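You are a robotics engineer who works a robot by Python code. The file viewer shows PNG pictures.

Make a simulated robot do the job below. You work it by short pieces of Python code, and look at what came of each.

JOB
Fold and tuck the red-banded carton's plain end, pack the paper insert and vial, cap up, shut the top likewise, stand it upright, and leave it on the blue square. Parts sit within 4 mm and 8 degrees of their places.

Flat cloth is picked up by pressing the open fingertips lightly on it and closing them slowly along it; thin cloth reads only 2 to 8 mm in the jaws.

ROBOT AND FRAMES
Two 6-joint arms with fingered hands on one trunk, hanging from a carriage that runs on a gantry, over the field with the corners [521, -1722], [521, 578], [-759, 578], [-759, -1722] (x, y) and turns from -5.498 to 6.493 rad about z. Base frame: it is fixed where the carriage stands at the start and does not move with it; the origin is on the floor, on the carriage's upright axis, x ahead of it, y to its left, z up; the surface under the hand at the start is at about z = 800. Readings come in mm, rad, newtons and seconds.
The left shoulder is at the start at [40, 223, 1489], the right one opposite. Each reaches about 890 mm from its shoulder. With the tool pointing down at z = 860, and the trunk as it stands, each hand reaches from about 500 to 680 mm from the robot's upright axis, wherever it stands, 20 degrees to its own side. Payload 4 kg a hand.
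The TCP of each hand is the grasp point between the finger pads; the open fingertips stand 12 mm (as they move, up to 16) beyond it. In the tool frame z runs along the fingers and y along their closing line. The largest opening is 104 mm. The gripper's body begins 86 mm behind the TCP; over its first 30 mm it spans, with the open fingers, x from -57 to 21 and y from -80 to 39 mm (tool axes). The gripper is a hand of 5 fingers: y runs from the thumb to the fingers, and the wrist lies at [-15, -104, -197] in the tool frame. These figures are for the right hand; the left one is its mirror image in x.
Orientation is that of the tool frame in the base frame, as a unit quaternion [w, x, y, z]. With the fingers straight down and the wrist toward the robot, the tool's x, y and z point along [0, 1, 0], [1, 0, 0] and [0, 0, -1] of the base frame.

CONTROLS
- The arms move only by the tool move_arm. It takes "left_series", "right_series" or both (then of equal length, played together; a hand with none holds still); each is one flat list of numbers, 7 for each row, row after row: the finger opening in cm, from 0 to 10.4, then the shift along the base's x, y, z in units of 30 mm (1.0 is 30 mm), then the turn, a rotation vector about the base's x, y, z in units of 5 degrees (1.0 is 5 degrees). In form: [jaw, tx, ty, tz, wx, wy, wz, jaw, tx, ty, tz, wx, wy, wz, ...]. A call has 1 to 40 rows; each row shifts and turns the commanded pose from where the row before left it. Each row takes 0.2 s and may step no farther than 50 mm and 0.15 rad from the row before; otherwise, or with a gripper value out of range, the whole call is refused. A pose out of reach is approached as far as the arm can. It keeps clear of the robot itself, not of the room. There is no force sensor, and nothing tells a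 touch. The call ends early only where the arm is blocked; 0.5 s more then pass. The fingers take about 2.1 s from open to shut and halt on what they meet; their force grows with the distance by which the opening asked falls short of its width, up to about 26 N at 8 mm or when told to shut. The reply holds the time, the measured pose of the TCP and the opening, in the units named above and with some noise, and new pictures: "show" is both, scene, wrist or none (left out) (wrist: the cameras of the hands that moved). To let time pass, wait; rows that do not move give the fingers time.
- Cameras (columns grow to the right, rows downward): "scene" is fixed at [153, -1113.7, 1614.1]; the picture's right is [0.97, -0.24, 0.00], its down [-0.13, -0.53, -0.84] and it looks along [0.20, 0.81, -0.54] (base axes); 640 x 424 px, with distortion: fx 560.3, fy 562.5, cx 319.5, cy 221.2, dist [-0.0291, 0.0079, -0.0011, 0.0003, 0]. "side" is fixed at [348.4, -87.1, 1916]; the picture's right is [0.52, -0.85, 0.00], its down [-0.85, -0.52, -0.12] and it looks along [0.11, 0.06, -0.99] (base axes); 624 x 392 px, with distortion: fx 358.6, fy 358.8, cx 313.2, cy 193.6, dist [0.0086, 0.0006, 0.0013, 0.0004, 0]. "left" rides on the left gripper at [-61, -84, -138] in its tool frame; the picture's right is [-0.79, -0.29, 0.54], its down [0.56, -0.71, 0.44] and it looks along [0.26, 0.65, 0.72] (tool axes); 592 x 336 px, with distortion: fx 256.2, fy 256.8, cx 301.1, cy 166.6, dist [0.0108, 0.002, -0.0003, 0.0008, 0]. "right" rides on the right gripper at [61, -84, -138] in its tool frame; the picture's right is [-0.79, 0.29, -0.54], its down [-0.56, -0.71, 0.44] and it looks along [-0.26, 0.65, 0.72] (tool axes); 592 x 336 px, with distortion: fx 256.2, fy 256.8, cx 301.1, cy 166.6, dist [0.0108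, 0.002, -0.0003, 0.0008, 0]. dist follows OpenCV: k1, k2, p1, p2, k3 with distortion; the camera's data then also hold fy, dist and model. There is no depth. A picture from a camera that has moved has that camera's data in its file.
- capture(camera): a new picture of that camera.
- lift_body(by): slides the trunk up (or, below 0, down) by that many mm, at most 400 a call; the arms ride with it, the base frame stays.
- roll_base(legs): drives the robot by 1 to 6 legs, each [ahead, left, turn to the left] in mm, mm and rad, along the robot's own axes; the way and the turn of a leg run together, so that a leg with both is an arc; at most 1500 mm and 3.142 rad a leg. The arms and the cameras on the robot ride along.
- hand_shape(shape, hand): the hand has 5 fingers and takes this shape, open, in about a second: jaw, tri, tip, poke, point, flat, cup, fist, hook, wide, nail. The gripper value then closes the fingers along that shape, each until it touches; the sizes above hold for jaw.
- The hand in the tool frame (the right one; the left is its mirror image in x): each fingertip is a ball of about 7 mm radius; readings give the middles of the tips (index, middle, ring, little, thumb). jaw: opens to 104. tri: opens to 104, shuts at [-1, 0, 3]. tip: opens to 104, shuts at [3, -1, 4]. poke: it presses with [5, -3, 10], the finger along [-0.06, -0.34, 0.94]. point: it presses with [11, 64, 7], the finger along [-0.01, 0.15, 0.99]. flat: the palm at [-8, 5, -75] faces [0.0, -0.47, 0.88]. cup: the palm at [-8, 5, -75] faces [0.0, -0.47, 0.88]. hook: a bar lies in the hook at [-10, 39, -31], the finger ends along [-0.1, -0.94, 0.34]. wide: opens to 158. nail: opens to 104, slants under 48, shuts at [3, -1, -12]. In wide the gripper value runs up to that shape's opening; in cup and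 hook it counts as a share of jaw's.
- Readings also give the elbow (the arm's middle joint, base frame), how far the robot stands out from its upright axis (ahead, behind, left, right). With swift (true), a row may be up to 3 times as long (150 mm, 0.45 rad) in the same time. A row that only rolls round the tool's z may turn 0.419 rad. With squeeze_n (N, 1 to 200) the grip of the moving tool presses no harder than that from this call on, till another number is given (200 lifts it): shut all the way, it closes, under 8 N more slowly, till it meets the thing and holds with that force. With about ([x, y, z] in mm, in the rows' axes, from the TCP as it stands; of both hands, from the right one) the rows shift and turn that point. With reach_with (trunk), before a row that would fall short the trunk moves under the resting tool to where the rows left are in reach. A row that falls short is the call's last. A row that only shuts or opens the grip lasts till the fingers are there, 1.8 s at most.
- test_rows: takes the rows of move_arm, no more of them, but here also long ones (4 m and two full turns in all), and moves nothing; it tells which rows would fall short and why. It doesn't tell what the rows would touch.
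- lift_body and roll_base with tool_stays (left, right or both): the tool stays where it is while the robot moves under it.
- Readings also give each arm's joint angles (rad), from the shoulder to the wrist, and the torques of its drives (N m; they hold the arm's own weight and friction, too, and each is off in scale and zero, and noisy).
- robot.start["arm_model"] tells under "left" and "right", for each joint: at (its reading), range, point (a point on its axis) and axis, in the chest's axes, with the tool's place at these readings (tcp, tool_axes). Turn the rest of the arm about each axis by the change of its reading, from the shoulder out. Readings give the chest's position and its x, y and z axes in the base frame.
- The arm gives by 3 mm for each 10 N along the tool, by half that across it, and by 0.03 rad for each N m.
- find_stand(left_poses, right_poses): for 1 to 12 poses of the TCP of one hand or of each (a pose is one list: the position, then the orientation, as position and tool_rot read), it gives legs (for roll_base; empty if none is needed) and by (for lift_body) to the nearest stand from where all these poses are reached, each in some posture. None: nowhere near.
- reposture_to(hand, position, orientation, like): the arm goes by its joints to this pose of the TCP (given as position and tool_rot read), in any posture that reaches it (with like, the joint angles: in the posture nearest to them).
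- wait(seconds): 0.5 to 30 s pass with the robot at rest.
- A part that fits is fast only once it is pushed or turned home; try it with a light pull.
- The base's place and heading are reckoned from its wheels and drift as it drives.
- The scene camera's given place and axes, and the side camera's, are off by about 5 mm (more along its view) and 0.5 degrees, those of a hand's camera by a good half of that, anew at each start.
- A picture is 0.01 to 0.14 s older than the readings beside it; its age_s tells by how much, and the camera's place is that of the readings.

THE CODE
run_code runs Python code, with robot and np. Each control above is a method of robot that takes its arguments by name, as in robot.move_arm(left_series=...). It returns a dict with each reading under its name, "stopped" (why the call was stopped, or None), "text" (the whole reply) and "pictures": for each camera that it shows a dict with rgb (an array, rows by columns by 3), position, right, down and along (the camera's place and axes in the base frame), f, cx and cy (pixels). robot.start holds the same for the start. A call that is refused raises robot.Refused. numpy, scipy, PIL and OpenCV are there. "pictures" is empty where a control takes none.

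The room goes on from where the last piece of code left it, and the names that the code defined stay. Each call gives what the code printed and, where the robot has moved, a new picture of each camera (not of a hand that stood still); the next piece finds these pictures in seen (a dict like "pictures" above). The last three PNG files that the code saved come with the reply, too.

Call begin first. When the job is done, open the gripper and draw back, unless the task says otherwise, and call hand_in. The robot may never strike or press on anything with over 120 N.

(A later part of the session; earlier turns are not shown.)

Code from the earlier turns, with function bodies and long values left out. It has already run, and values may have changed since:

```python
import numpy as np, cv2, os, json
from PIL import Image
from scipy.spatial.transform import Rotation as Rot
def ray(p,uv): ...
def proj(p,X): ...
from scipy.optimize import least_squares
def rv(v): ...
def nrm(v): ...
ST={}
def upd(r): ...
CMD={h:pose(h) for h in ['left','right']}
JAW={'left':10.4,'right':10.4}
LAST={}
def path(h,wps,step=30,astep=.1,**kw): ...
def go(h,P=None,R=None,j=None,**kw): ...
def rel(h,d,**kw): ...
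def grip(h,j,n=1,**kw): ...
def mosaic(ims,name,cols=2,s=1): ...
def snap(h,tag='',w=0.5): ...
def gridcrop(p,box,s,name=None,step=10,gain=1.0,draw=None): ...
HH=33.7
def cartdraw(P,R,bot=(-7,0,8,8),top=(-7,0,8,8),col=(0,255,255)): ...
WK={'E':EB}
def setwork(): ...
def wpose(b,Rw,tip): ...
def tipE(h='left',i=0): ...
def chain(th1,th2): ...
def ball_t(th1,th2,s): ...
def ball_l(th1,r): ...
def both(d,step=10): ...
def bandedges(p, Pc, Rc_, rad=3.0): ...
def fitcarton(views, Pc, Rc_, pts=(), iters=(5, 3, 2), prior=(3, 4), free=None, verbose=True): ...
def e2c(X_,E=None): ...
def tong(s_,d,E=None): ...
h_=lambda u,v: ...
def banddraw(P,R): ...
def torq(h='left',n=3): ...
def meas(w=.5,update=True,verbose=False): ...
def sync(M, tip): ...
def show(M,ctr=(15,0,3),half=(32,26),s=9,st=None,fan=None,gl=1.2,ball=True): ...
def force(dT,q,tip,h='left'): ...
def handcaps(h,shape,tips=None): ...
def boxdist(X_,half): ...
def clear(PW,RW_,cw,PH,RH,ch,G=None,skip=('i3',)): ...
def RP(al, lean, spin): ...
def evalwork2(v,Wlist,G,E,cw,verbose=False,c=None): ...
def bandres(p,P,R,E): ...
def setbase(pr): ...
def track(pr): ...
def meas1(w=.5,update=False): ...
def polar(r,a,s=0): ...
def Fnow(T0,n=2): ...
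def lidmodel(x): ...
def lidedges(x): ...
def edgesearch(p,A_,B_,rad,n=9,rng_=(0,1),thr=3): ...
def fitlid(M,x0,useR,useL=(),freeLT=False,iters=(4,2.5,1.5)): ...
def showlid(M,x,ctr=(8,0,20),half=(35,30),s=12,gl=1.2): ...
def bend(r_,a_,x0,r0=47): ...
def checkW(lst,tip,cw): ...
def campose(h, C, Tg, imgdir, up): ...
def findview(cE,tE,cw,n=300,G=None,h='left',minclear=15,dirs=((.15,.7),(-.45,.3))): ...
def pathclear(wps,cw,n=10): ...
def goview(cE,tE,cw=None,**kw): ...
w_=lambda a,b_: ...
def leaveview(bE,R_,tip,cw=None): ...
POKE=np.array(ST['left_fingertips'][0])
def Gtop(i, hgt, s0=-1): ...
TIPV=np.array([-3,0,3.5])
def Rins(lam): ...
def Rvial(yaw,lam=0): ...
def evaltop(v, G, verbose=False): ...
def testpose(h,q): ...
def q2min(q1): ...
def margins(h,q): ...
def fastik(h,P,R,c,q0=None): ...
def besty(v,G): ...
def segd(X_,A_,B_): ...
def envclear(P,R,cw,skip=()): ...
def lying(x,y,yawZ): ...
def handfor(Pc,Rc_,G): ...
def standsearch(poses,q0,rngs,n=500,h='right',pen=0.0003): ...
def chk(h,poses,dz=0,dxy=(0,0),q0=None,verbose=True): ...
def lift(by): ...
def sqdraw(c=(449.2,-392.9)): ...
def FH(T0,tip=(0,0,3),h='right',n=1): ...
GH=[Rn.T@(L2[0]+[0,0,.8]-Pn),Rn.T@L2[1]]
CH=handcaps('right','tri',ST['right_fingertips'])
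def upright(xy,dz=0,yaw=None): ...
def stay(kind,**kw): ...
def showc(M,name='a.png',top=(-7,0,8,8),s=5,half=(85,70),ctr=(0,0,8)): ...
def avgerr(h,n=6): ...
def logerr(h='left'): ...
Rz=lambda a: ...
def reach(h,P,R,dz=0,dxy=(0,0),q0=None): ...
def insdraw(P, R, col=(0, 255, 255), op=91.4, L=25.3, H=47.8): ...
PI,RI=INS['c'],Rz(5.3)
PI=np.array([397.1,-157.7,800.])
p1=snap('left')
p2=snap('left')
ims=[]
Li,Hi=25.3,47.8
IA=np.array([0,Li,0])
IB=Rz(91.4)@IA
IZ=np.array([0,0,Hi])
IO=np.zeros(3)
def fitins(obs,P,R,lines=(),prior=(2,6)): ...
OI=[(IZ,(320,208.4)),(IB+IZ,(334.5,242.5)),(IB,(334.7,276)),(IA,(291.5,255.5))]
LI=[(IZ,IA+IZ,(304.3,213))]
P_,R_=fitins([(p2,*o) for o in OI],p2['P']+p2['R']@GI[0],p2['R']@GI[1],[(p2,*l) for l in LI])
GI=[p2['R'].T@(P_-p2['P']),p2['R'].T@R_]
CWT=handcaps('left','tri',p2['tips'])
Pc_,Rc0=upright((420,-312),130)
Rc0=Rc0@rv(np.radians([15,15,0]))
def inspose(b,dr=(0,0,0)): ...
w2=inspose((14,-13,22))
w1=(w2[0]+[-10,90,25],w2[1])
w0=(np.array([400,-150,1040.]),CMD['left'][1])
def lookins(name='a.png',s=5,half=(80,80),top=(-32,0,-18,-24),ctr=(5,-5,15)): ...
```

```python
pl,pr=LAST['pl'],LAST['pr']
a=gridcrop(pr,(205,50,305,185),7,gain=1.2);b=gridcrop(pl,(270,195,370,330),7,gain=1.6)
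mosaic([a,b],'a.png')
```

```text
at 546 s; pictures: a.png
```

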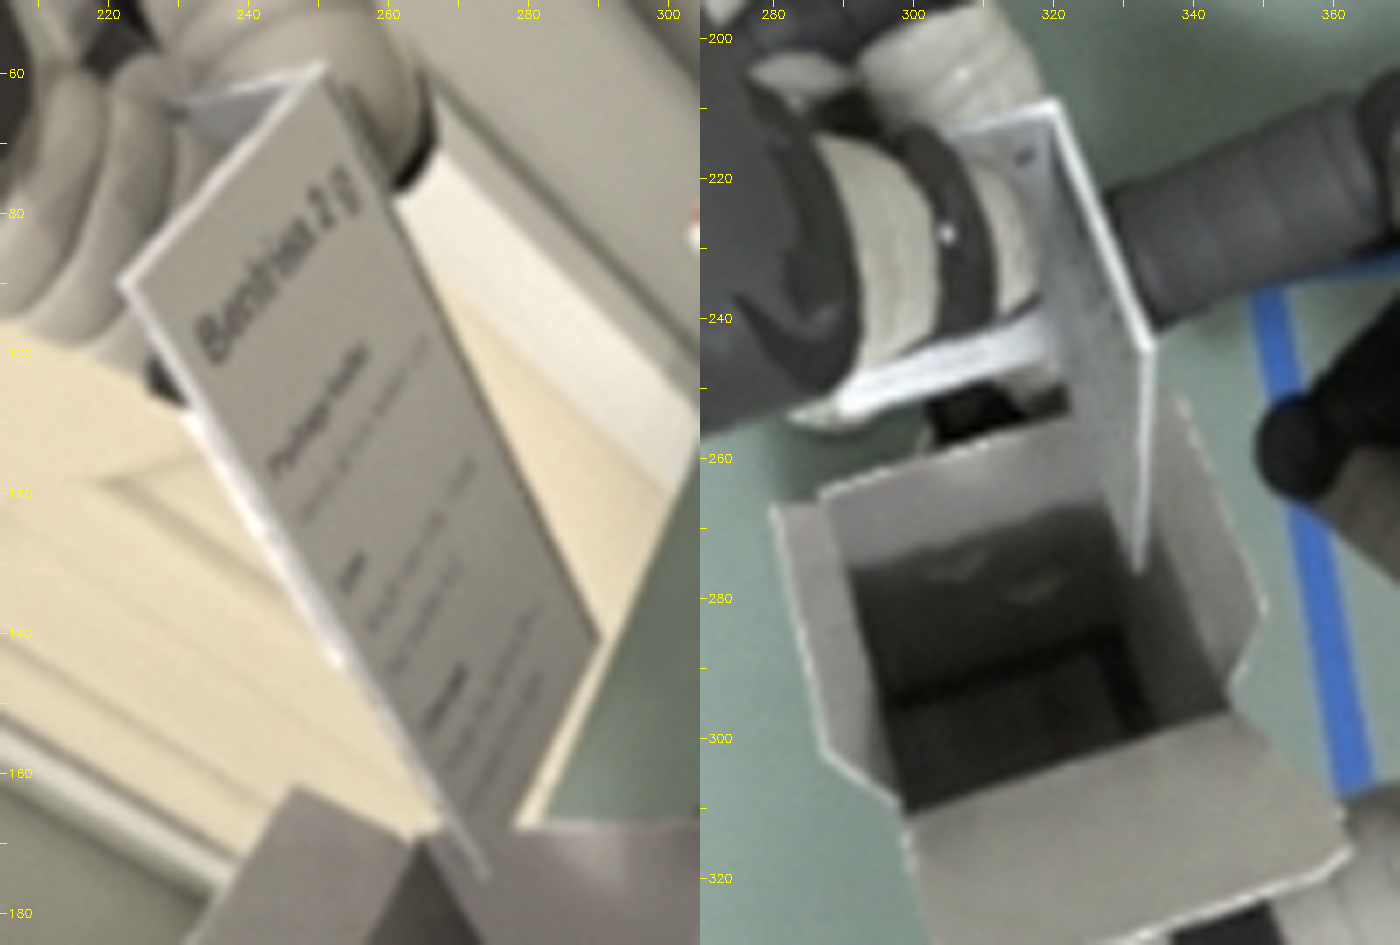

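```python
obs=[(pl,IZ,(319.9,209.7)),(pl,IB+IZ,(333.5,244)),(pl,IB,(332.2,276)),(pl,IA,(289.7,253.6)),
     (pr,IZ,(249.7,59.3)),(pr,IB+IZ,(222.5,89.8)),(pr,IB,(274,175)),(pr,IO,(289.3,140.5)),(pr,IA,(252.5,144.7))]
P_,R_=fitins(obs,pl['P']+pl['R']@GI[0],pl['R']@GI[1])
GI=[pl['R'].T@(P_-pl['P']),pl['R'].T@R_]
path('left',[inspose((13.5,-13,10)),inspose((13.5,-13,-4))],step=6,astep=.03);logerr()
lookins(ctr=(5,-5,15),half=(70,70),s=6)
```

```text
ins fit [ 1.59  0.73 -0.4   0.73 -2.12 -0.79] res [-0.22 -0.28  0.45 -0.15  0.55 -0.61  0.1  -0.56 -0.38  0.44  0.04  0.08 -0.42 -0.27 -0.3   1.01  0.2  -0.31]
left P [ 452.7 -322.7 1029.2] err [-1.27  0.14 -0.71] rot err deg [ 0.36 -0.07 -0.11] w 0.0 q [1.002, -0.323, 0.0, 1.105, -0.218, -1.632, 0.564]
insert foot in E [ 12.74 -12.71  -3.8 ] [ 0.16 -0.15 -0.  ]
at 548 s; pictures: scene, left, side, a.png
```

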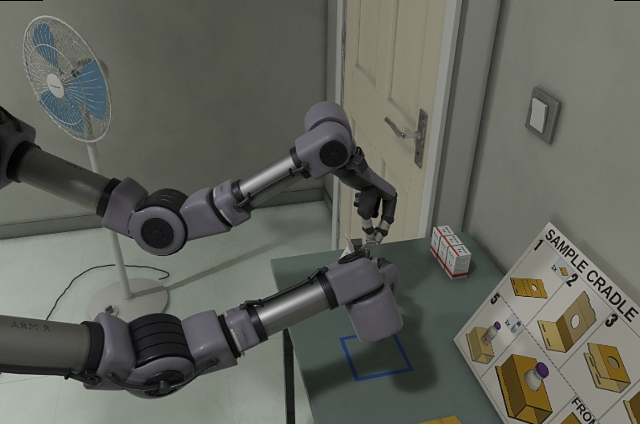

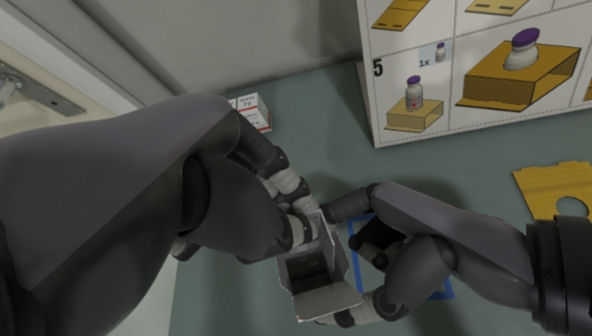

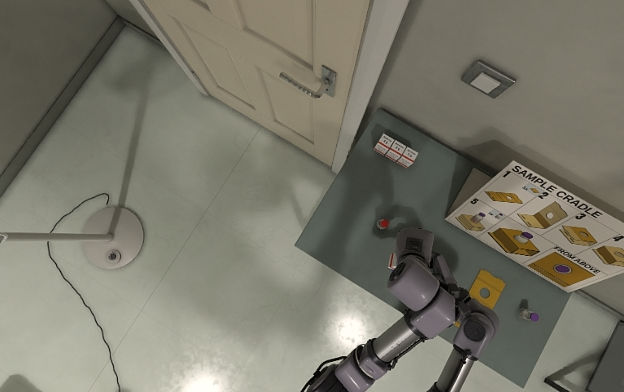

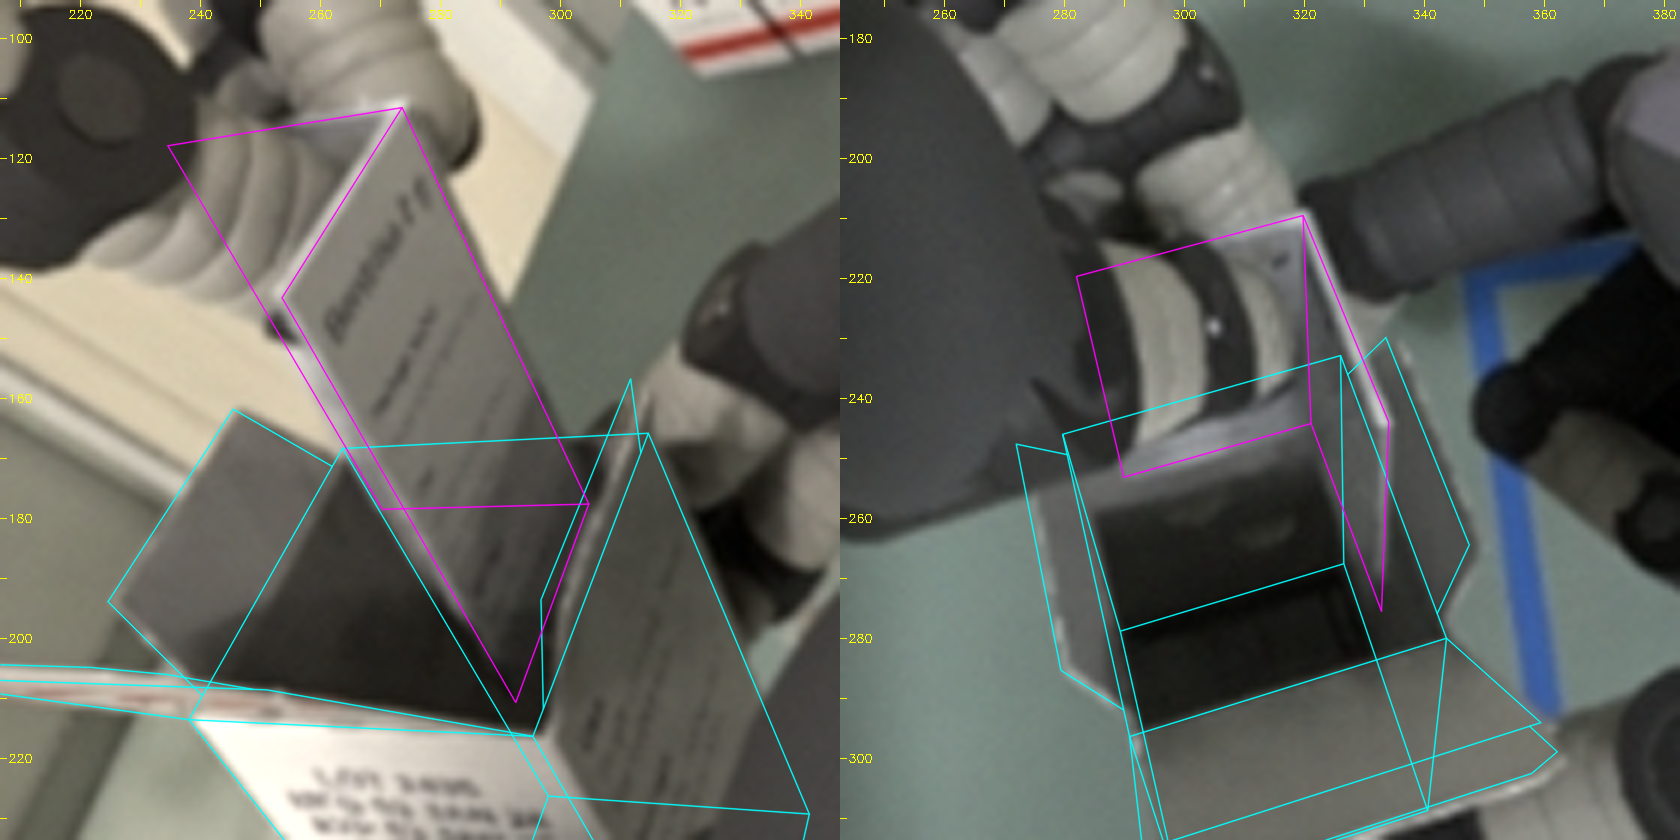

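```python
path('left',[inspose((14.5,-14.5,-16)),inspose((16.3,-16.3,-28))],step=4,astep=.03);logerr()
lookins(ctr=(5,-5,5),half=(60,60),s=7)
print([tipE('left',i) for i in (0,1,4)])
```

```text
left P [ 450.6 -319.8 1005.8] err [ 0.92  0.77 -0.21] rot err deg [ 0.36 -0.07 -0.11] w 0.0 q [0.951, -0.321, 0.0, 1.124, -0.223, -1.6, 0.555]
insert foot in E [ 16.59 -15.71 -27.92] [ 0.2  -0.15  0.03]
[array([ 21.87, -10.27,  15.75]), array([22.43,  3.28,  6.83]), array([ 9.93, -5.23, 12.63])]
at 550 s; pictures: scene, left, side, a.png
```

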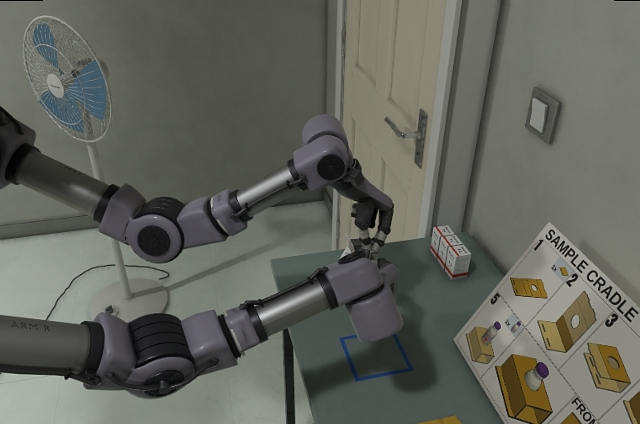

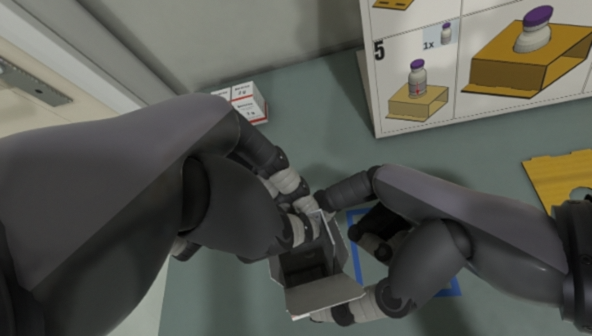

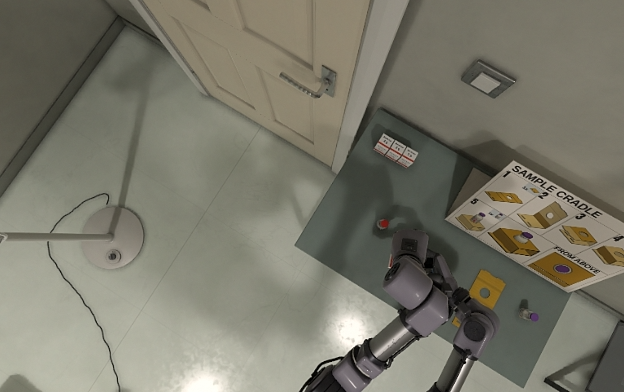

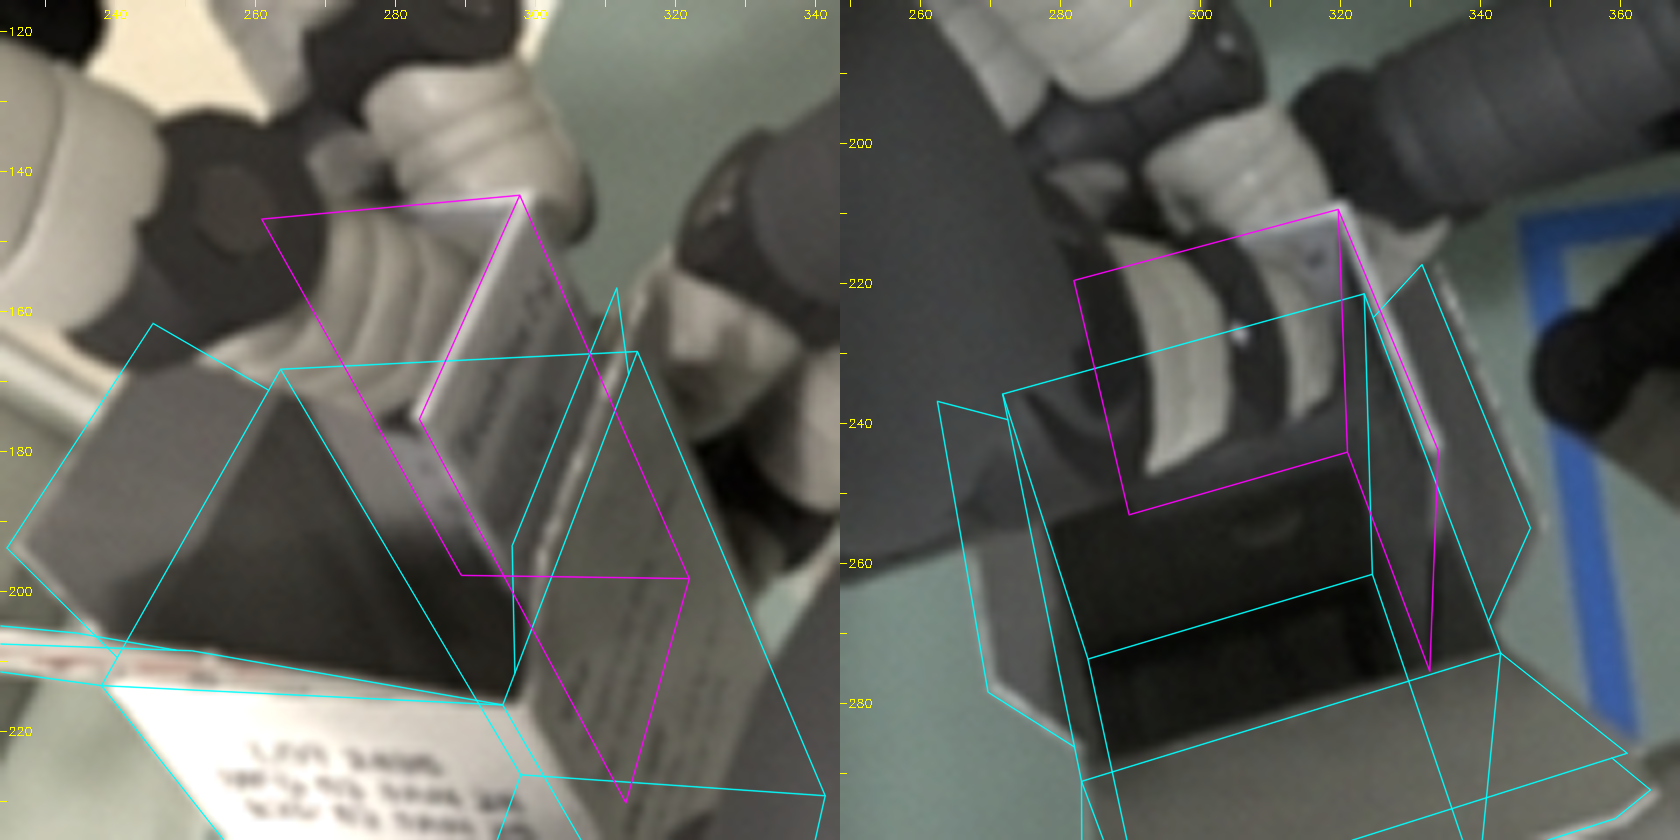

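```python
path('left',[inspose((16.0,-16.3,-26.5))],step=4,astep=.03)
grip('left',1.4,3)
upd(robot.wait(seconds=.5))
rel('left',WK['R']@[0,3,22],step=8)
def lookin(name='a.png',s=7,half=(60,60),top=(-32,0,-18,-24),ctr=(0,0,-5),ins=None,gl=2.5,gr=1.6,draw=True):
    pl=snap('left');pr=snap('right',w=0);ims=[]
    Pc,Rcc=pr['P']+pr['R']@GH[0],pr['R']@GH[1]
    for p,g in [(pr,gr),(pl,gl)]:
        u=np.clip(proj(p,Pc+Rcc@(np.array(ctr)+[0,0,HH]))[0],half,[592-half[0],336-half[1]]).astype(int)
        dr=cartdraw(Pc,Rcc,bot=None,top=top) if draw else []
        if ins is not None: dr+=insdraw(Pc+Rcc@np.array(ins),Rcc,(255,0,255))
        ims.append(gridcrop(p,(u[0]-half[0],u[1]-half[1],u[0]+half[0],u[1]+half[1]),s,gain=g,draw=dr))
    mosaic(ims,name);LAST['pl'],LAST['pr']=pl,pr
lookin(ins=(17.2,-17.2,-HH+1.4))
```

```text
left P [ 451.  -320.9 1006.5] err [ 1.12  0.04 -0.98] rot err deg [ 0.36 -0.07 -0.11] w 0.0 q [0.953, -0.321, 0.0, 1.124, -0.223, -1.602, 0.557]
left P [ 451.  -320.9 1006.5] err [ 1.12  0.04 -0.98] rot err deg [ 0.36 -0.07 -0.11] w 15.5 q [0.953, -0.321, 0.0, 1.124, -0.223, -1.602, 0.557]
left P [ 455.8 -322.  1029. ] err [-0.4   0.36  0.28] rot err deg [ 0.36 -0.07 -0.11] w 15.6 q [1.009, -0.318, 0.0, 1.089, -0.213, -1.623, 0.565]
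at 555 s; pictures: scene, left, side, a.png
```

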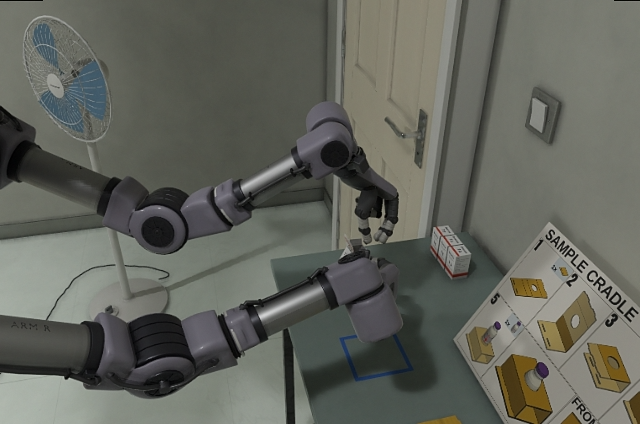

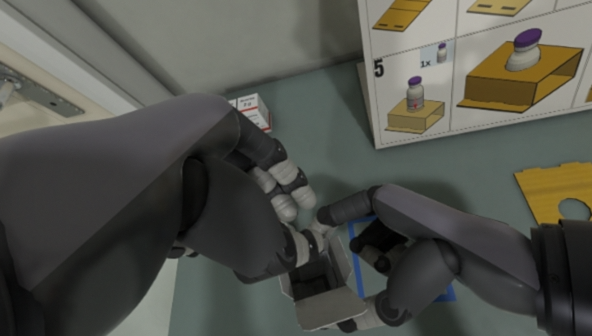

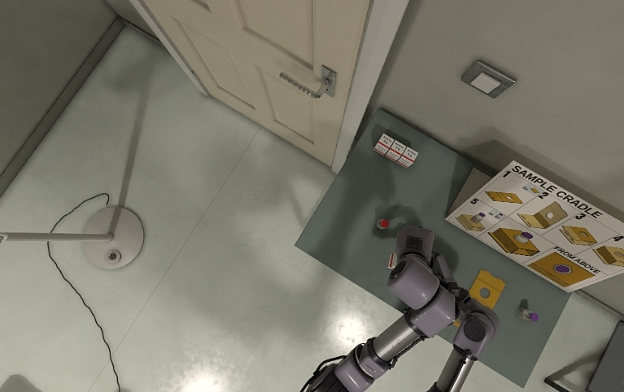

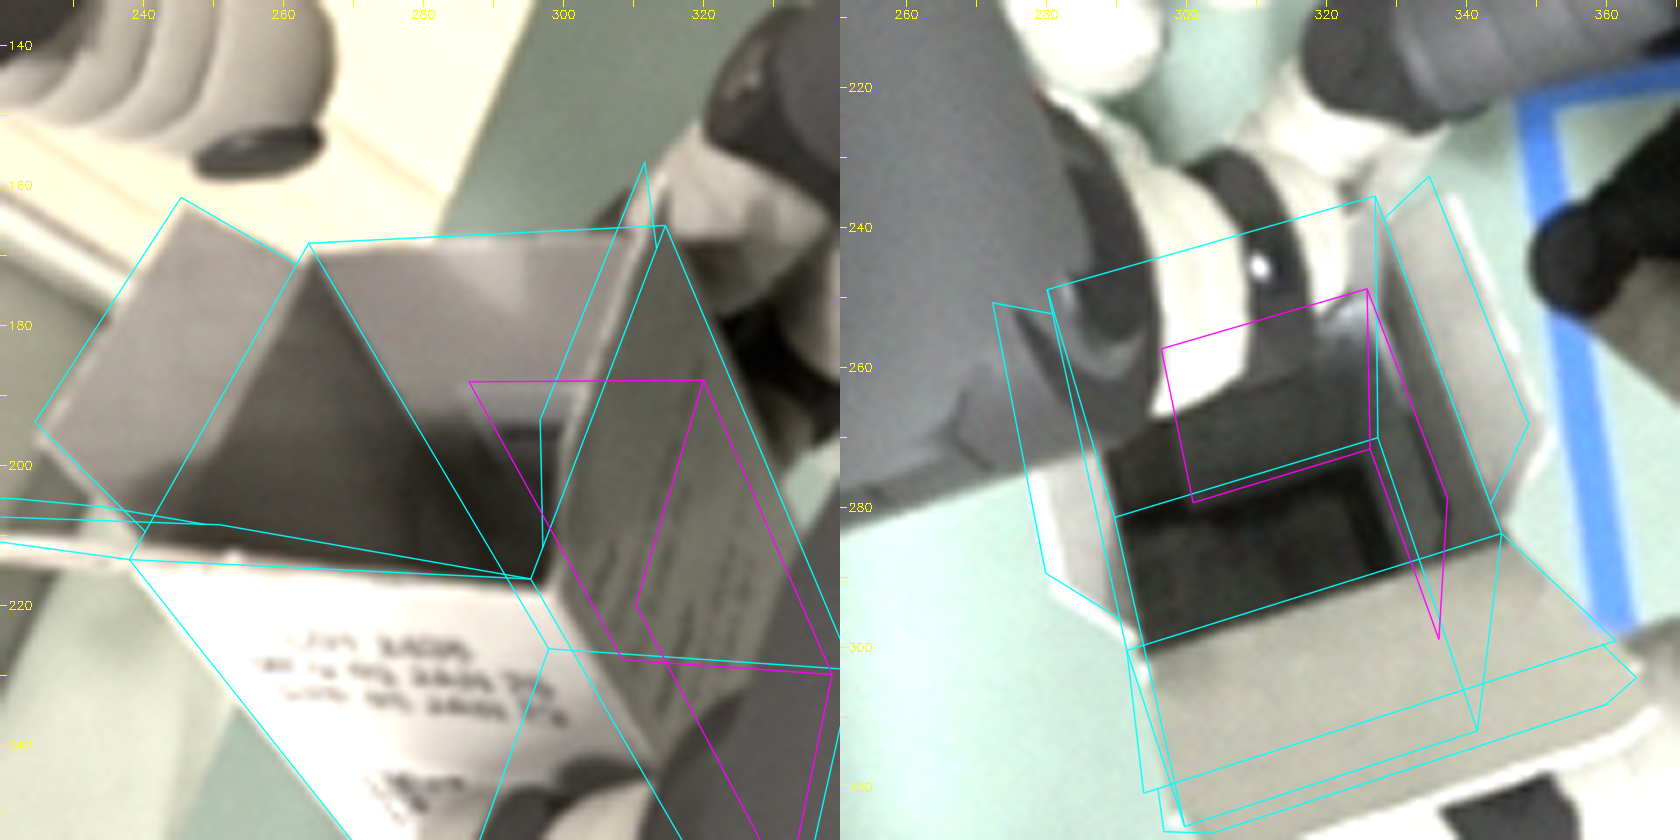

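```python
path('left',[(CMD['left'][0]+WK['R']@[0,10,30],None),(np.array([440,-220,1075.]),Rz(0)@Rins(25))],step=18,astep=.08)
go('right',*handfor(*upright((420,-335),130),GH),step=10,astep=.05)
upd(robot.wait(seconds=.5));setwork()
CWT=handcaps('left','tri',ST['left_fingertips'])
goview((-3,4,115),(0,0,-30),cw=CWT,dirs=((.15,.6),(-.45,.3)));logerr()
lookin(ins=(17.2,-17.2,-HH+1.4),half=(85,85),s=5,gl=3)
V2=[LAST['pr'],LAST['pl']]
```

```text
left P [ 440.  -219.1 1076.2] err [-0.   0.9  1.2] rot err deg [0.17 0.02 0.08] w 15.6 q [0.899, -0.002, 0.0, 1.494, 0.344, -1.695, 0.312]
right P [ 422.1 -338.7  964.8] err [-0.4  -0.4  -0.14] rot err deg [ 0.12  0.53 -0.04] w 31.3 q [0.735, -0.281, 0.0, 1.197, 0.668, -1.25, 0.236]
16 0.27336650146074953 [ 0.99 -0.25  0.    0.93 -0.27 -1.59  0.34]
(np.float64(21.299999999999997), {'hh': (np.float64(44.7), 't1', 'i3'), 'cart': (np.float64(33.3), 'thenar'), 'zW': 944, 'zH': 941, 'xmax': 506})
at 563 s; pictures: scene, right, left, side, a.png
```

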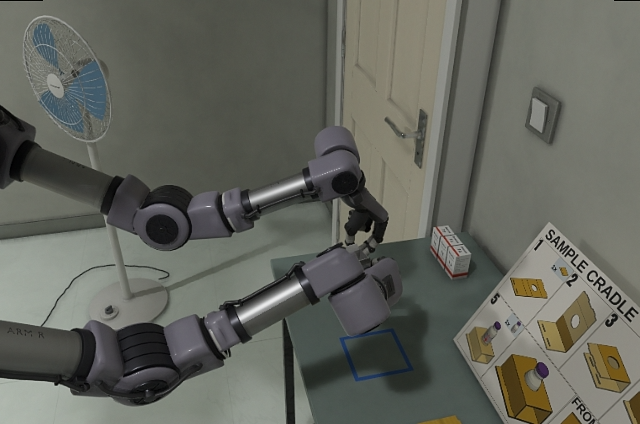

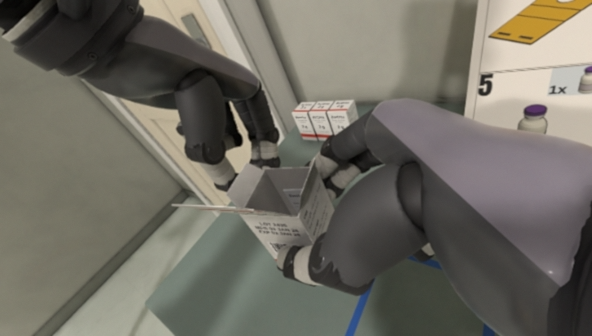

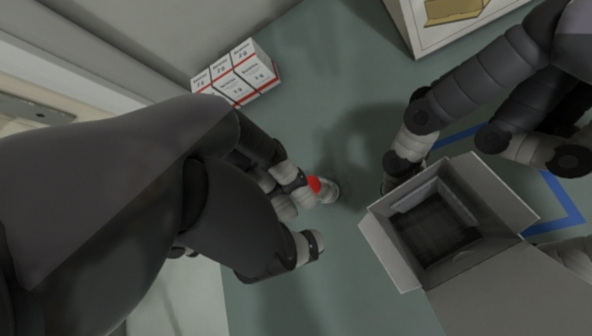

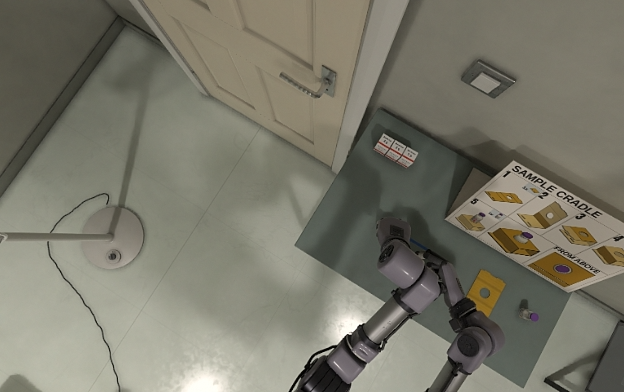

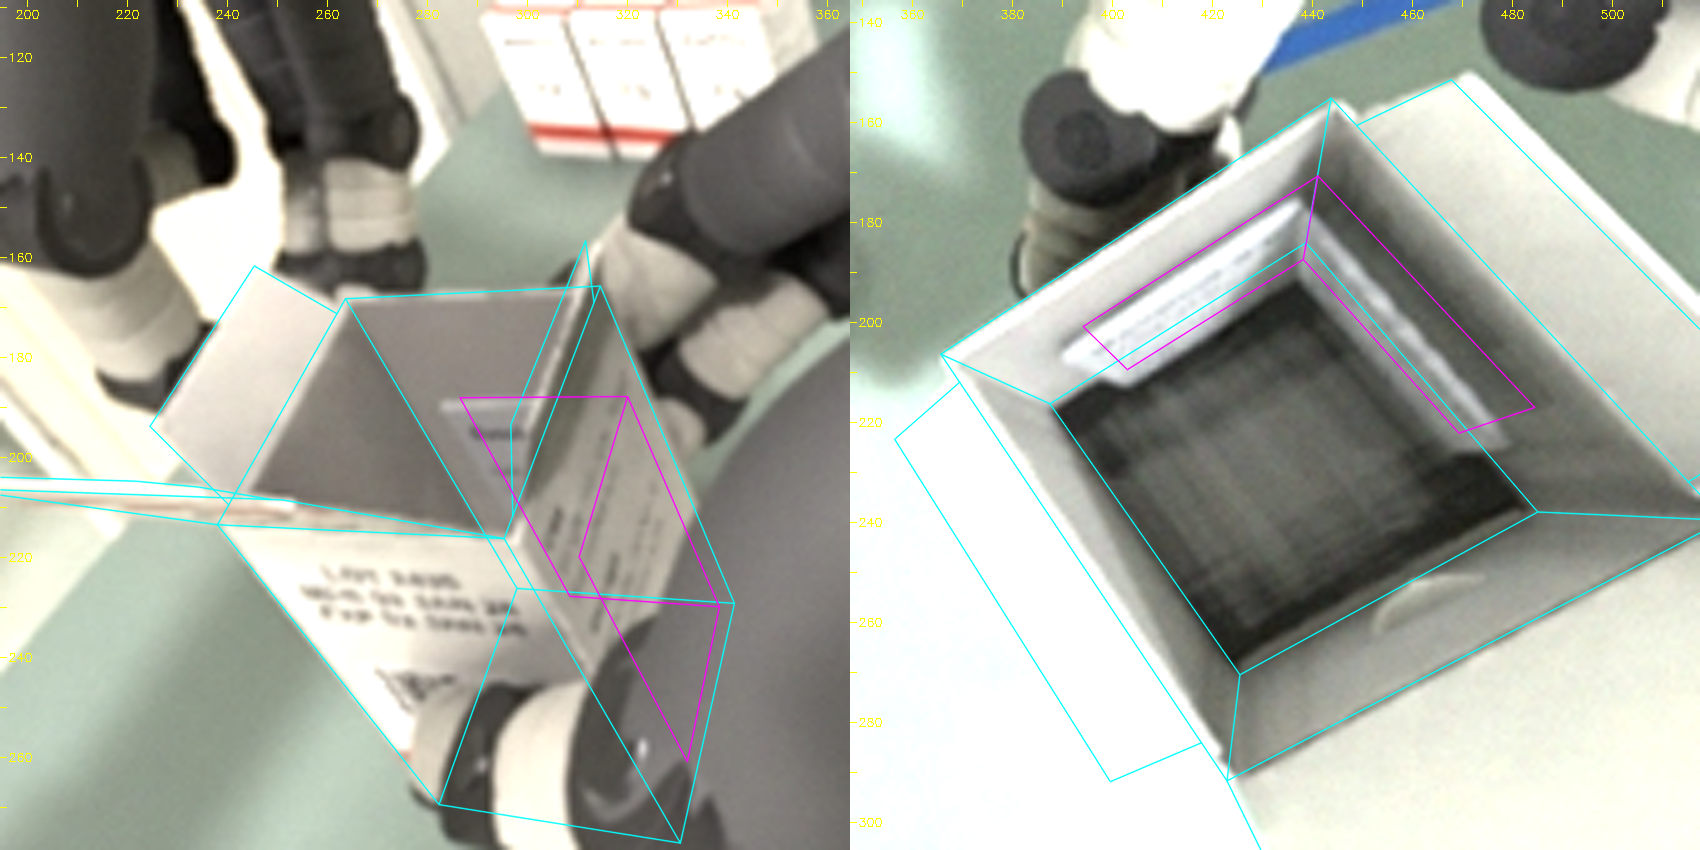

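```python
pl=LAST['pl'];pr=LAST['pr']
Pc,Rcc=pr['P']+pr['R']@GH[0],pr['R']@GH[1]
def onE(p,uv,e,Pc=None,Rcc=None,of=0):
    if Pc is None: pr=LAST['pr'];Pc,Rcc=pr['P']+pr['R']@GH[0],pr['R']@GH[1]
    o,v=ray(p,uv);o=Rcc.T@(o-Pc-of)-[0,0,HH];v=Rcc.T@v
    return o+v*(e-o[2])/v[2]
print('cam',Rcc.T@(np.array(pl['position'])-Pc)-[0,0,HH])
for uv in [(437.5,175.8),(390.5,206.5),(478,224)]: print(onE(pl,uv,-18.2))
for uv in [(436.5,190.5),(403,212.3),(469,225.3)]: print(onE(pl,uv,-66))
for uv in [(444,155),(365.5,206.5),(424,292)]: print(onE(pl,uv,0))
print(onE(pr,(283,189.5),-18.2))
a=gridcrop(pl,(355,140,545,305),6,gain=2.0);Image.fromarray(a).save('a.png')
```

```text
cam [ -3.81   4.53 114.91]
[ 16.14 -14.55 -18.2 ]
[ 15.87  11.11 -18.2 ]
[ -9.18 -14.07 -18.2 ]
[ 16.16 -15.25 -66.  ]
[ 15.69   9.17 -66.  ]
[ -9.44 -16.57 -66.  ]
[ 18.89 -19.01   0.  ]
[18.88 19.    0.  ]
[-19.15  18.63   0.  ]
[ 15.87  10.42 -18.2 ]
at 563 s; pictures: a.png
```

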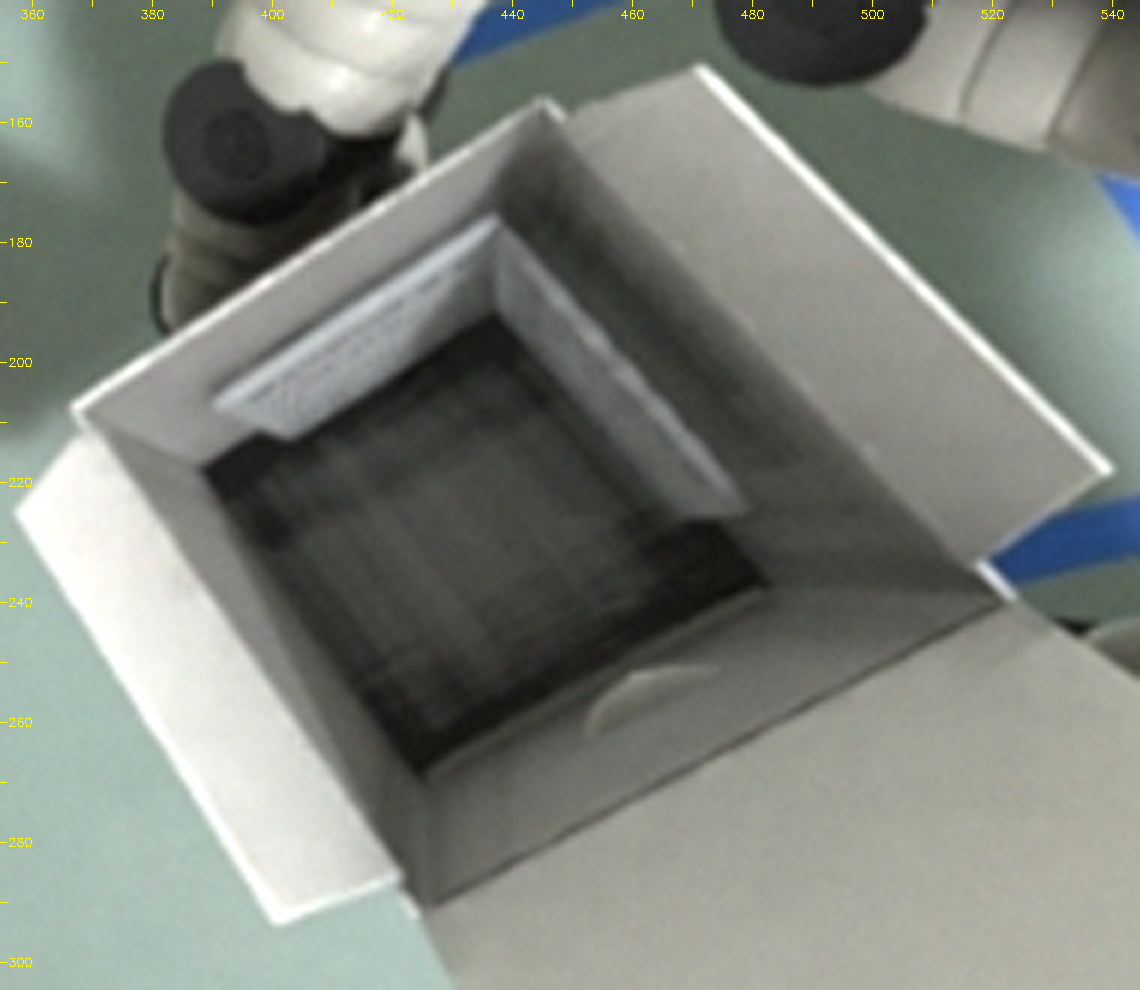

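```python
for uv in [(483,237.5),(424.5,268)]: print('tongue tip',onE(pl,uv,-67.4+11.8))
VP=np.array([496.4,-239,856.5])
import itertools
res=[]
for dz,dx,spot in itertools.product((-40,-90,-130),(0,25),[(420,-295),(420,-310),(420,-325)]):
    Pc_,Rc0=upright(spot,0);mh,_=reach('right',*handfor(Pc_,Rc0,GH),dz,(dx,0));mh2,_=reach('right',*handfor(*upright((449.2,-392.9),3),GH),dz,(dx,0))
    o=[]
    for lam in (0,15):
        Rv=Rc0@Rvial(-45,lam)
        o+=[reach('left',VP-Rv@TIPV,Rv,dz,(dx,0))[0],reach('left',Pc_+Rc0@[0,2,HH+5]-Rv@TIPV,Rv,dz,(dx,0))[0],reach('left',Pc_+Rc0@[0,2,HH+80]-Rv@TIPV,Rv,dz,(dx,0))[0]]
    c_=[]
    for b_,R_ in [((0,-31,10),RP(10,10,-30)),((-50,0,35),RP(10,10,-30)),((34,10,-10),RP(55,30,-75)),((15,5,42),RP(55,30,-75))]:
        Rw_=Rc0@R_;c_.append(reach('left',Pc_+Rc0@(np.array(b_)+[0,0,HH])-Rw_@POKE,Rw_,dz,(dx,0))[0])
    print(dz,dx,spot,'H',np.round([mh,mh2],2),'vial',np.round(o,2),'close',np.round(c_,2))
```

```text
tongue tip [-17.31 -16.73 -55.6 ]
tongue tip [-16.65  17.63 -55.6 ]
-40 0 (420, -295) H [0.01 0.47] vial [ 0.5   0.19  0.27 -0.01  0.49  0.33] close [0.64 0.62 0.54 0.36]
-40 0 (420, -310) H [0.06 0.47] vial [ 0.5   0.1   0.17 -0.01  0.5   0.34] close [0.54 0.5  0.55 0.37]
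-40 0 (420, -325) H [0.12 0.47] vial [ 0.5   0.    0.08 -0.01  0.43  0.35] close [0.44 0.37 0.56 0.38]
-40 25 (420, -295) H [-0.22  0.46] vial [0.69 0.04 0.13 0.5  0.43 0.27] close [0.54 0.59 0.46 0.29]
-40 25 (420, -310) H [-0.16  0.46] vial [ 0.69 -0.06  0.02  0.5   0.39  0.27] close [0.42 0.45 0.46 0.3 ]
-40 25 (420, -325) H [-0.09  0.46] vial [ 0.69 -0.16 -0.08  0.5   0.29  0.28] close [0.31 0.31 0.47 0.31]
-90 0 (420, -295) H [-0.09  0.58] vial [0.6  0.24 0.27 0.29 0.38 0.24] close [0.66 0.53 0.42 0.26]
-90 0 (420, -310) H [-0.03  0.58] vial [0.6  0.14 0.23 0.29 0.39 0.25] close [0.57 0.51 0.43 0.27]
-90 0 (420, -325) H [0.04 0.58] vial [0.6  0.05 0.13 0.29 0.4  0.26] close [0.46 0.37 0.44 0.28]
-90 25 (420, -295) H [-0.31  0.42] vial [0.58 0.09 0.21 0.56 0.32 0.17] close [0.57 0.5  0.34 0.19]
-90 25 (420, -310) H [-0.24  0.42] vial [ 0.58 -0.02  0.1   0.56  0.33  0.18] close [0.45 0.46 0.35 0.19]
-90 25 (420, -325) H [-0.16  0.42] vial [ 0.58 -0.12 -0.01  0.56  0.34  0.19] close [0.33 0.31 0.36 0.2 ]
-130 0 (420, -295) H [-0.14  0.56] vial [0.59 0.29 0.2  0.39 0.3  0.18] close [0.59 0.46 0.34 0.19]
-130 0 (420, -310) H [-0.07  0.56] vial [0.59 0.19 0.22 0.39 0.31 0.19] close [0.6  0.45 0.34 0.19]
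-130 0 (420, -325) H [0.   0.56] vial [0.59 0.09 0.19 0.39 0.32 0.2 ] close [0.5  0.43 0.35 0.2 ]
-130 25 (420, -295) H [-0.35  0.41] vial [0.5  0.16 0.13 0.48 0.24 0.11] close [0.55 0.43 0.26 0.11]
-130 25 (420, -310) H [-0.27  0.41] vial [0.5  0.05 0.15 0.48 0.25 0.12] close [0.5  0.41 0.26 0.12]
-130 25 (420, -325) H [-0.19  0.41] vial [ 0.5  -0.06  0.06  0.48  0.26  0.13] close [0.37 0.32 0.27 0.13]
at 563 s; pictures: none, as the robot has not moved
```

```python
for dz,yf,spot in itertools.product((-70,-100),(14,20),[(430,-305),(440,-305),(435,-315)]):
    Pc_,Rc0=upright(spot,0,yf);mh,_=reach('right',*handfor(Pc_,Rc0,GH),dz)
    o=[]
    for lam in (8,):
        Rv=Rc0@Rvial(-45,lam)
        o+=[reach('left',VP-Rv@TIPV,Rv,dz)[0],reach('left',VP+[0,0,100]-Rv@TIPV,Rv,dz)[0],reach('left',Pc_+Rc0@[0,2,HH+5]-Rv@TIPV,Rv,dz)[0],reach('left',Pc_+Rc0@[0,2,HH+80]-Rv@TIPV,Rv,dz)[0]]
    c_=[]
    for b_,R_ in [((0,-31,10),RP(10,10,-30)),((-50,0,35),RP(10,10,-30)),((34,10,-10),RP(55,30,-75)),((15,5,42),RP(55,30,-75))]:
        Rw_=Rc0@R_;c_.append(reach('left',Pc_+Rc0@(np.array(b_)+[0,0,HH])-Rw_@POKE,Rw_,dz)[0])
    print(dz,yf,spot,'H',np.round([mh],2),'vial',np.round(o,2),'close',np.round(c_,2))
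```

```text
-70 14 (430, -305) H [0.07] vial [0.43 0.51 0.44 0.32] close [0.64 0.57 0.51 0.34]
-70 14 (440, -305) H [0.15] vial [0.43 0.51 0.48 0.35] close [0.69 0.59 0.55 0.37]
-70 14 (435, -315) H [0.15] vial [0.43 0.51 0.4  0.34] close [0.59 0.5  0.53 0.36]
-70 20 (430, -305) H [0.27] vial [0.52 0.52 0.34 0.34] close [0.49 0.38 0.5  0.34]
-70 20 (440, -305) H [0.28] vial [0.52 0.52 0.39 0.37] close [0.54 0.4  0.54 0.37]
-70 20 (435, -315) H [0.35] vial [0.52 0.52 0.31 0.36] close [0.45 0.3  0.52 0.36]
-100 14 (430, -305) H [0.02] vial [0.49 0.47 0.41 0.27] close [0.66 0.52 0.44 0.28]
-100 14 (440, -305) H [0.1] vial [0.49 0.47 0.44 0.3 ] close [0.68 0.54 0.48 0.31]
-100 14 (435, -315) H [0.11] vial [0.49 0.47 0.42 0.29] close [0.61 0.53 0.46 0.3 ]
-100 20 (430, -305) H [0.21] vial [0.58 0.47 0.37 0.28] close [0.51 0.38 0.43 0.28]
-100 20 (440, -305) H [0.29] vial [0.58 0.47 0.41 0.32] close [0.56 0.42 0.47 0.31]
-100 20 (435, -315) H [0.29] vial [0.58 0.47 0.33 0.31] close [0.46 0.31 0.45 0.3 ]
at 563 s; pictures: none, as the robot has not moved
```

```python
YF=20;SPOT=np.array([430,-305.])
wp=[(CMD['left'][0]+[0,50,30],CMD['left'][1]),(np.array([450,-150,1050.]),Rz(-25)@Rins(8))]
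print(pathclear(wp,CWT));path('left',wp,step=20,astep=.08)
upd(robot.hand_shape(shape='tip',hand='left'));JAW['left']=10.4
grip('left',4.0,2)
print(ST['left_fingertips'])
lift(-70)
path('right',[handfor(*upright(SPOT,55),GH),handfor(*upright(SPOT,10),GH)],step=10,astep=.05)
upd(robot.wait(seconds=.5));setwork();print(WK['P'],WK['R'],clear(*CMD['left'],CWT,*CMD['right'],CH,GH))
```

```text
(np.float64(21.299999999999997), {'hh': (np.float64(44.7), 't1', 'i3'), 'cart': (np.float64(33.3), 'thenar'), 'zW': 944, 'zH': 941, 'xmax': 506})
left P [ 450.8 -149.3 1050.6] err [0.8 0.7 0.6] rot err deg [ 0.25 -0.08  0.02] w 15.6 q [1.004, 0.119, 0.0, 1.25, 0.471, -1.698, -0.279]
left P [ 450.8 -149.4 1050.3] err [0.8 0.6 0.3] rot err deg [ 0.16 -0.14  0.03] w 40.2 q [1.004, 0.119, 0.0, 1.25, 0.471, -1.698, -0.278]
[[-8.2, 24.9, 4.2], [9.6, -3.9, -47.0], [26.8, -7.3, -55.2], [42.6, -10.6, -62.3], [0.1, -28.5, 2.2]]
left P [ 450.4 -148.3  981.8] err [ 0.4  1.7 -0.9] rot err deg [ 0.16 -0.14  0.03] w 41.1 q [1.002, 0.119, 0.0, 1.253, 0.471, -1.7, -0.278]
right P [ 422.3 -337.4  897.6] err [-0.2   0.9  -0.04] rot err deg [0.23 0.5  0.22] w 31.9 q [0.733, -0.281, 0.0, 1.197, 0.668, -1.25, 0.236]
None [-239.1, -404.8, 1180.0]
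right P [ 431.8 -307.7  842.3] err [-1.03  0.32 -2.64] rot err deg [0.23 0.53 0.16] w 31.9 q [0.89, -0.264, 0.0, 0.754, 0.833, -1.098, -0.026]
[ 429.82 -304.42  876.8 ] [[ 0.94 -0.34  0.01]
 [ 0.34  0.94 -0.  ]
 [-0.01  0.    1.  ]] {'hh': (np.float64(168.3), 'i3', 'i1'), 'cart': (np.float64(99.0), 'i3'), 'zW': 970, 'zH': 821, 'xmax': 507}
at 573 s; pictures: scene, right, left, side
```

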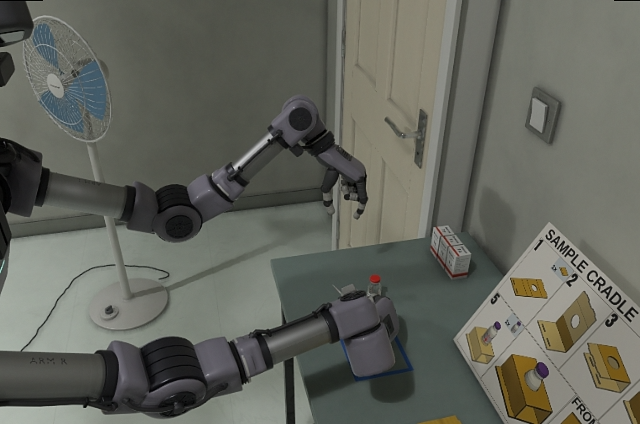

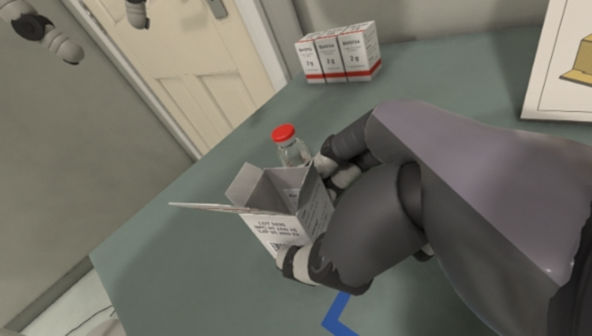

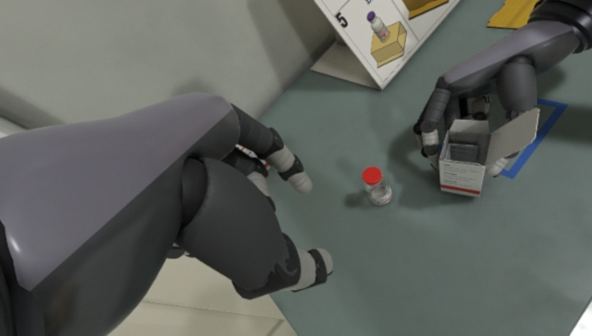

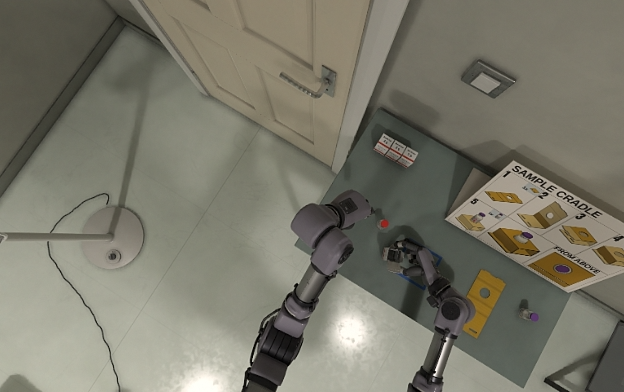

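```python
CWP=handcaps('left','tip',ST['left_fingertips'])
ERR=[];VV=[]
for P_,R_ in [((470,-150,885),Rz(-35)@Rins(15)),((470,-190,885),Rz(-25)@Rins(35))]:
    P_=np.array(P_,float);print(envclear(P_,R_,CWP,skip=('ins',)),clear(P_,R_,CWP,*CMD['right'],CH,GH))
    go('left',P_,R_,step=20,astep=.08);VV.append(snap('left'));logerr()
pr=snap('right',w=0)
(P1,R1),of,_=fitcarton([pr]+VV,pr['P']+pr['R']@GH[0],pr['R']@GH[1],prior=(1.5,2))
print(P1,R1)
ims=[]
for k,p in enumerate([pr]+VV):
    o=of[k-1] if k else 0
    u=proj(p,P1+R1@[0,0,10])[0];half=(70,70);u=np.clip(u,half,[592-half[0],336-half[1]]).astype(int)
    ims.append(gridcrop(p,(u[0]-half[0],u[1]-half[1],u[0]+half[0],u[1]+half[1]),4.5,gain=1.4,draw=cartdraw(P1+o,R1,bot=None,top=(-32,0,-20,-24))))
mosaic(ims,'a.png',cols=3)
```

```text
{'table': 73, 'vial': 52, 'boxes': 171, 'purple': 537, 'poster': 258} {'hh': (np.float64(117.5), 'i3', 'i3'), 'cart': (np.float64(99.0), 'i3'), 'zW': 873, 'zH': 821, 'xmax': 538}
left P [ 470.1 -148.4  882.9] err [ 0.1  1.6 -2.1] rot err deg [ 0.18 -0.02 -0.02] w 41.1 q [1.11, 0.157, 0.0, 0.714, 0.665, -1.471, -0.6]
{'table': 74, 'vial': 24, 'boxes': 162, 'purple': 503, 'poster': 229} {'hh': (np.float64(85.5), 'i3', 'i2'), 'cart': (np.float64(89.9), 'i2'), 'zW': 874, 'zH': 821, 'xmax': 539}
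left P [ 470.5 -188.8  880.9] err [ 0.5  1.2 -4.1] rot err deg [ 0.15 -0.14 -0.06] w 41.1 q [1.166, 0.169, 0.0, 0.522, 0.874, -1.4, -0.398]
fit d [-0.38 -0.33  0.32 -0.61 -0.23 -0.42] offs [ 0.03 -0.27  0.17 -0.1   0.14 -0.08] extra [] n [0, 25, 25] rms 0.06
[ 429.89 -304.9   842.61] [[ 0.94 -0.34 -0.  ]
 [ 0.34  0.94  0.01]
 [-0.   -0.01  1.  ]]
at 577 s; pictures: scene, left, side, a.png
```

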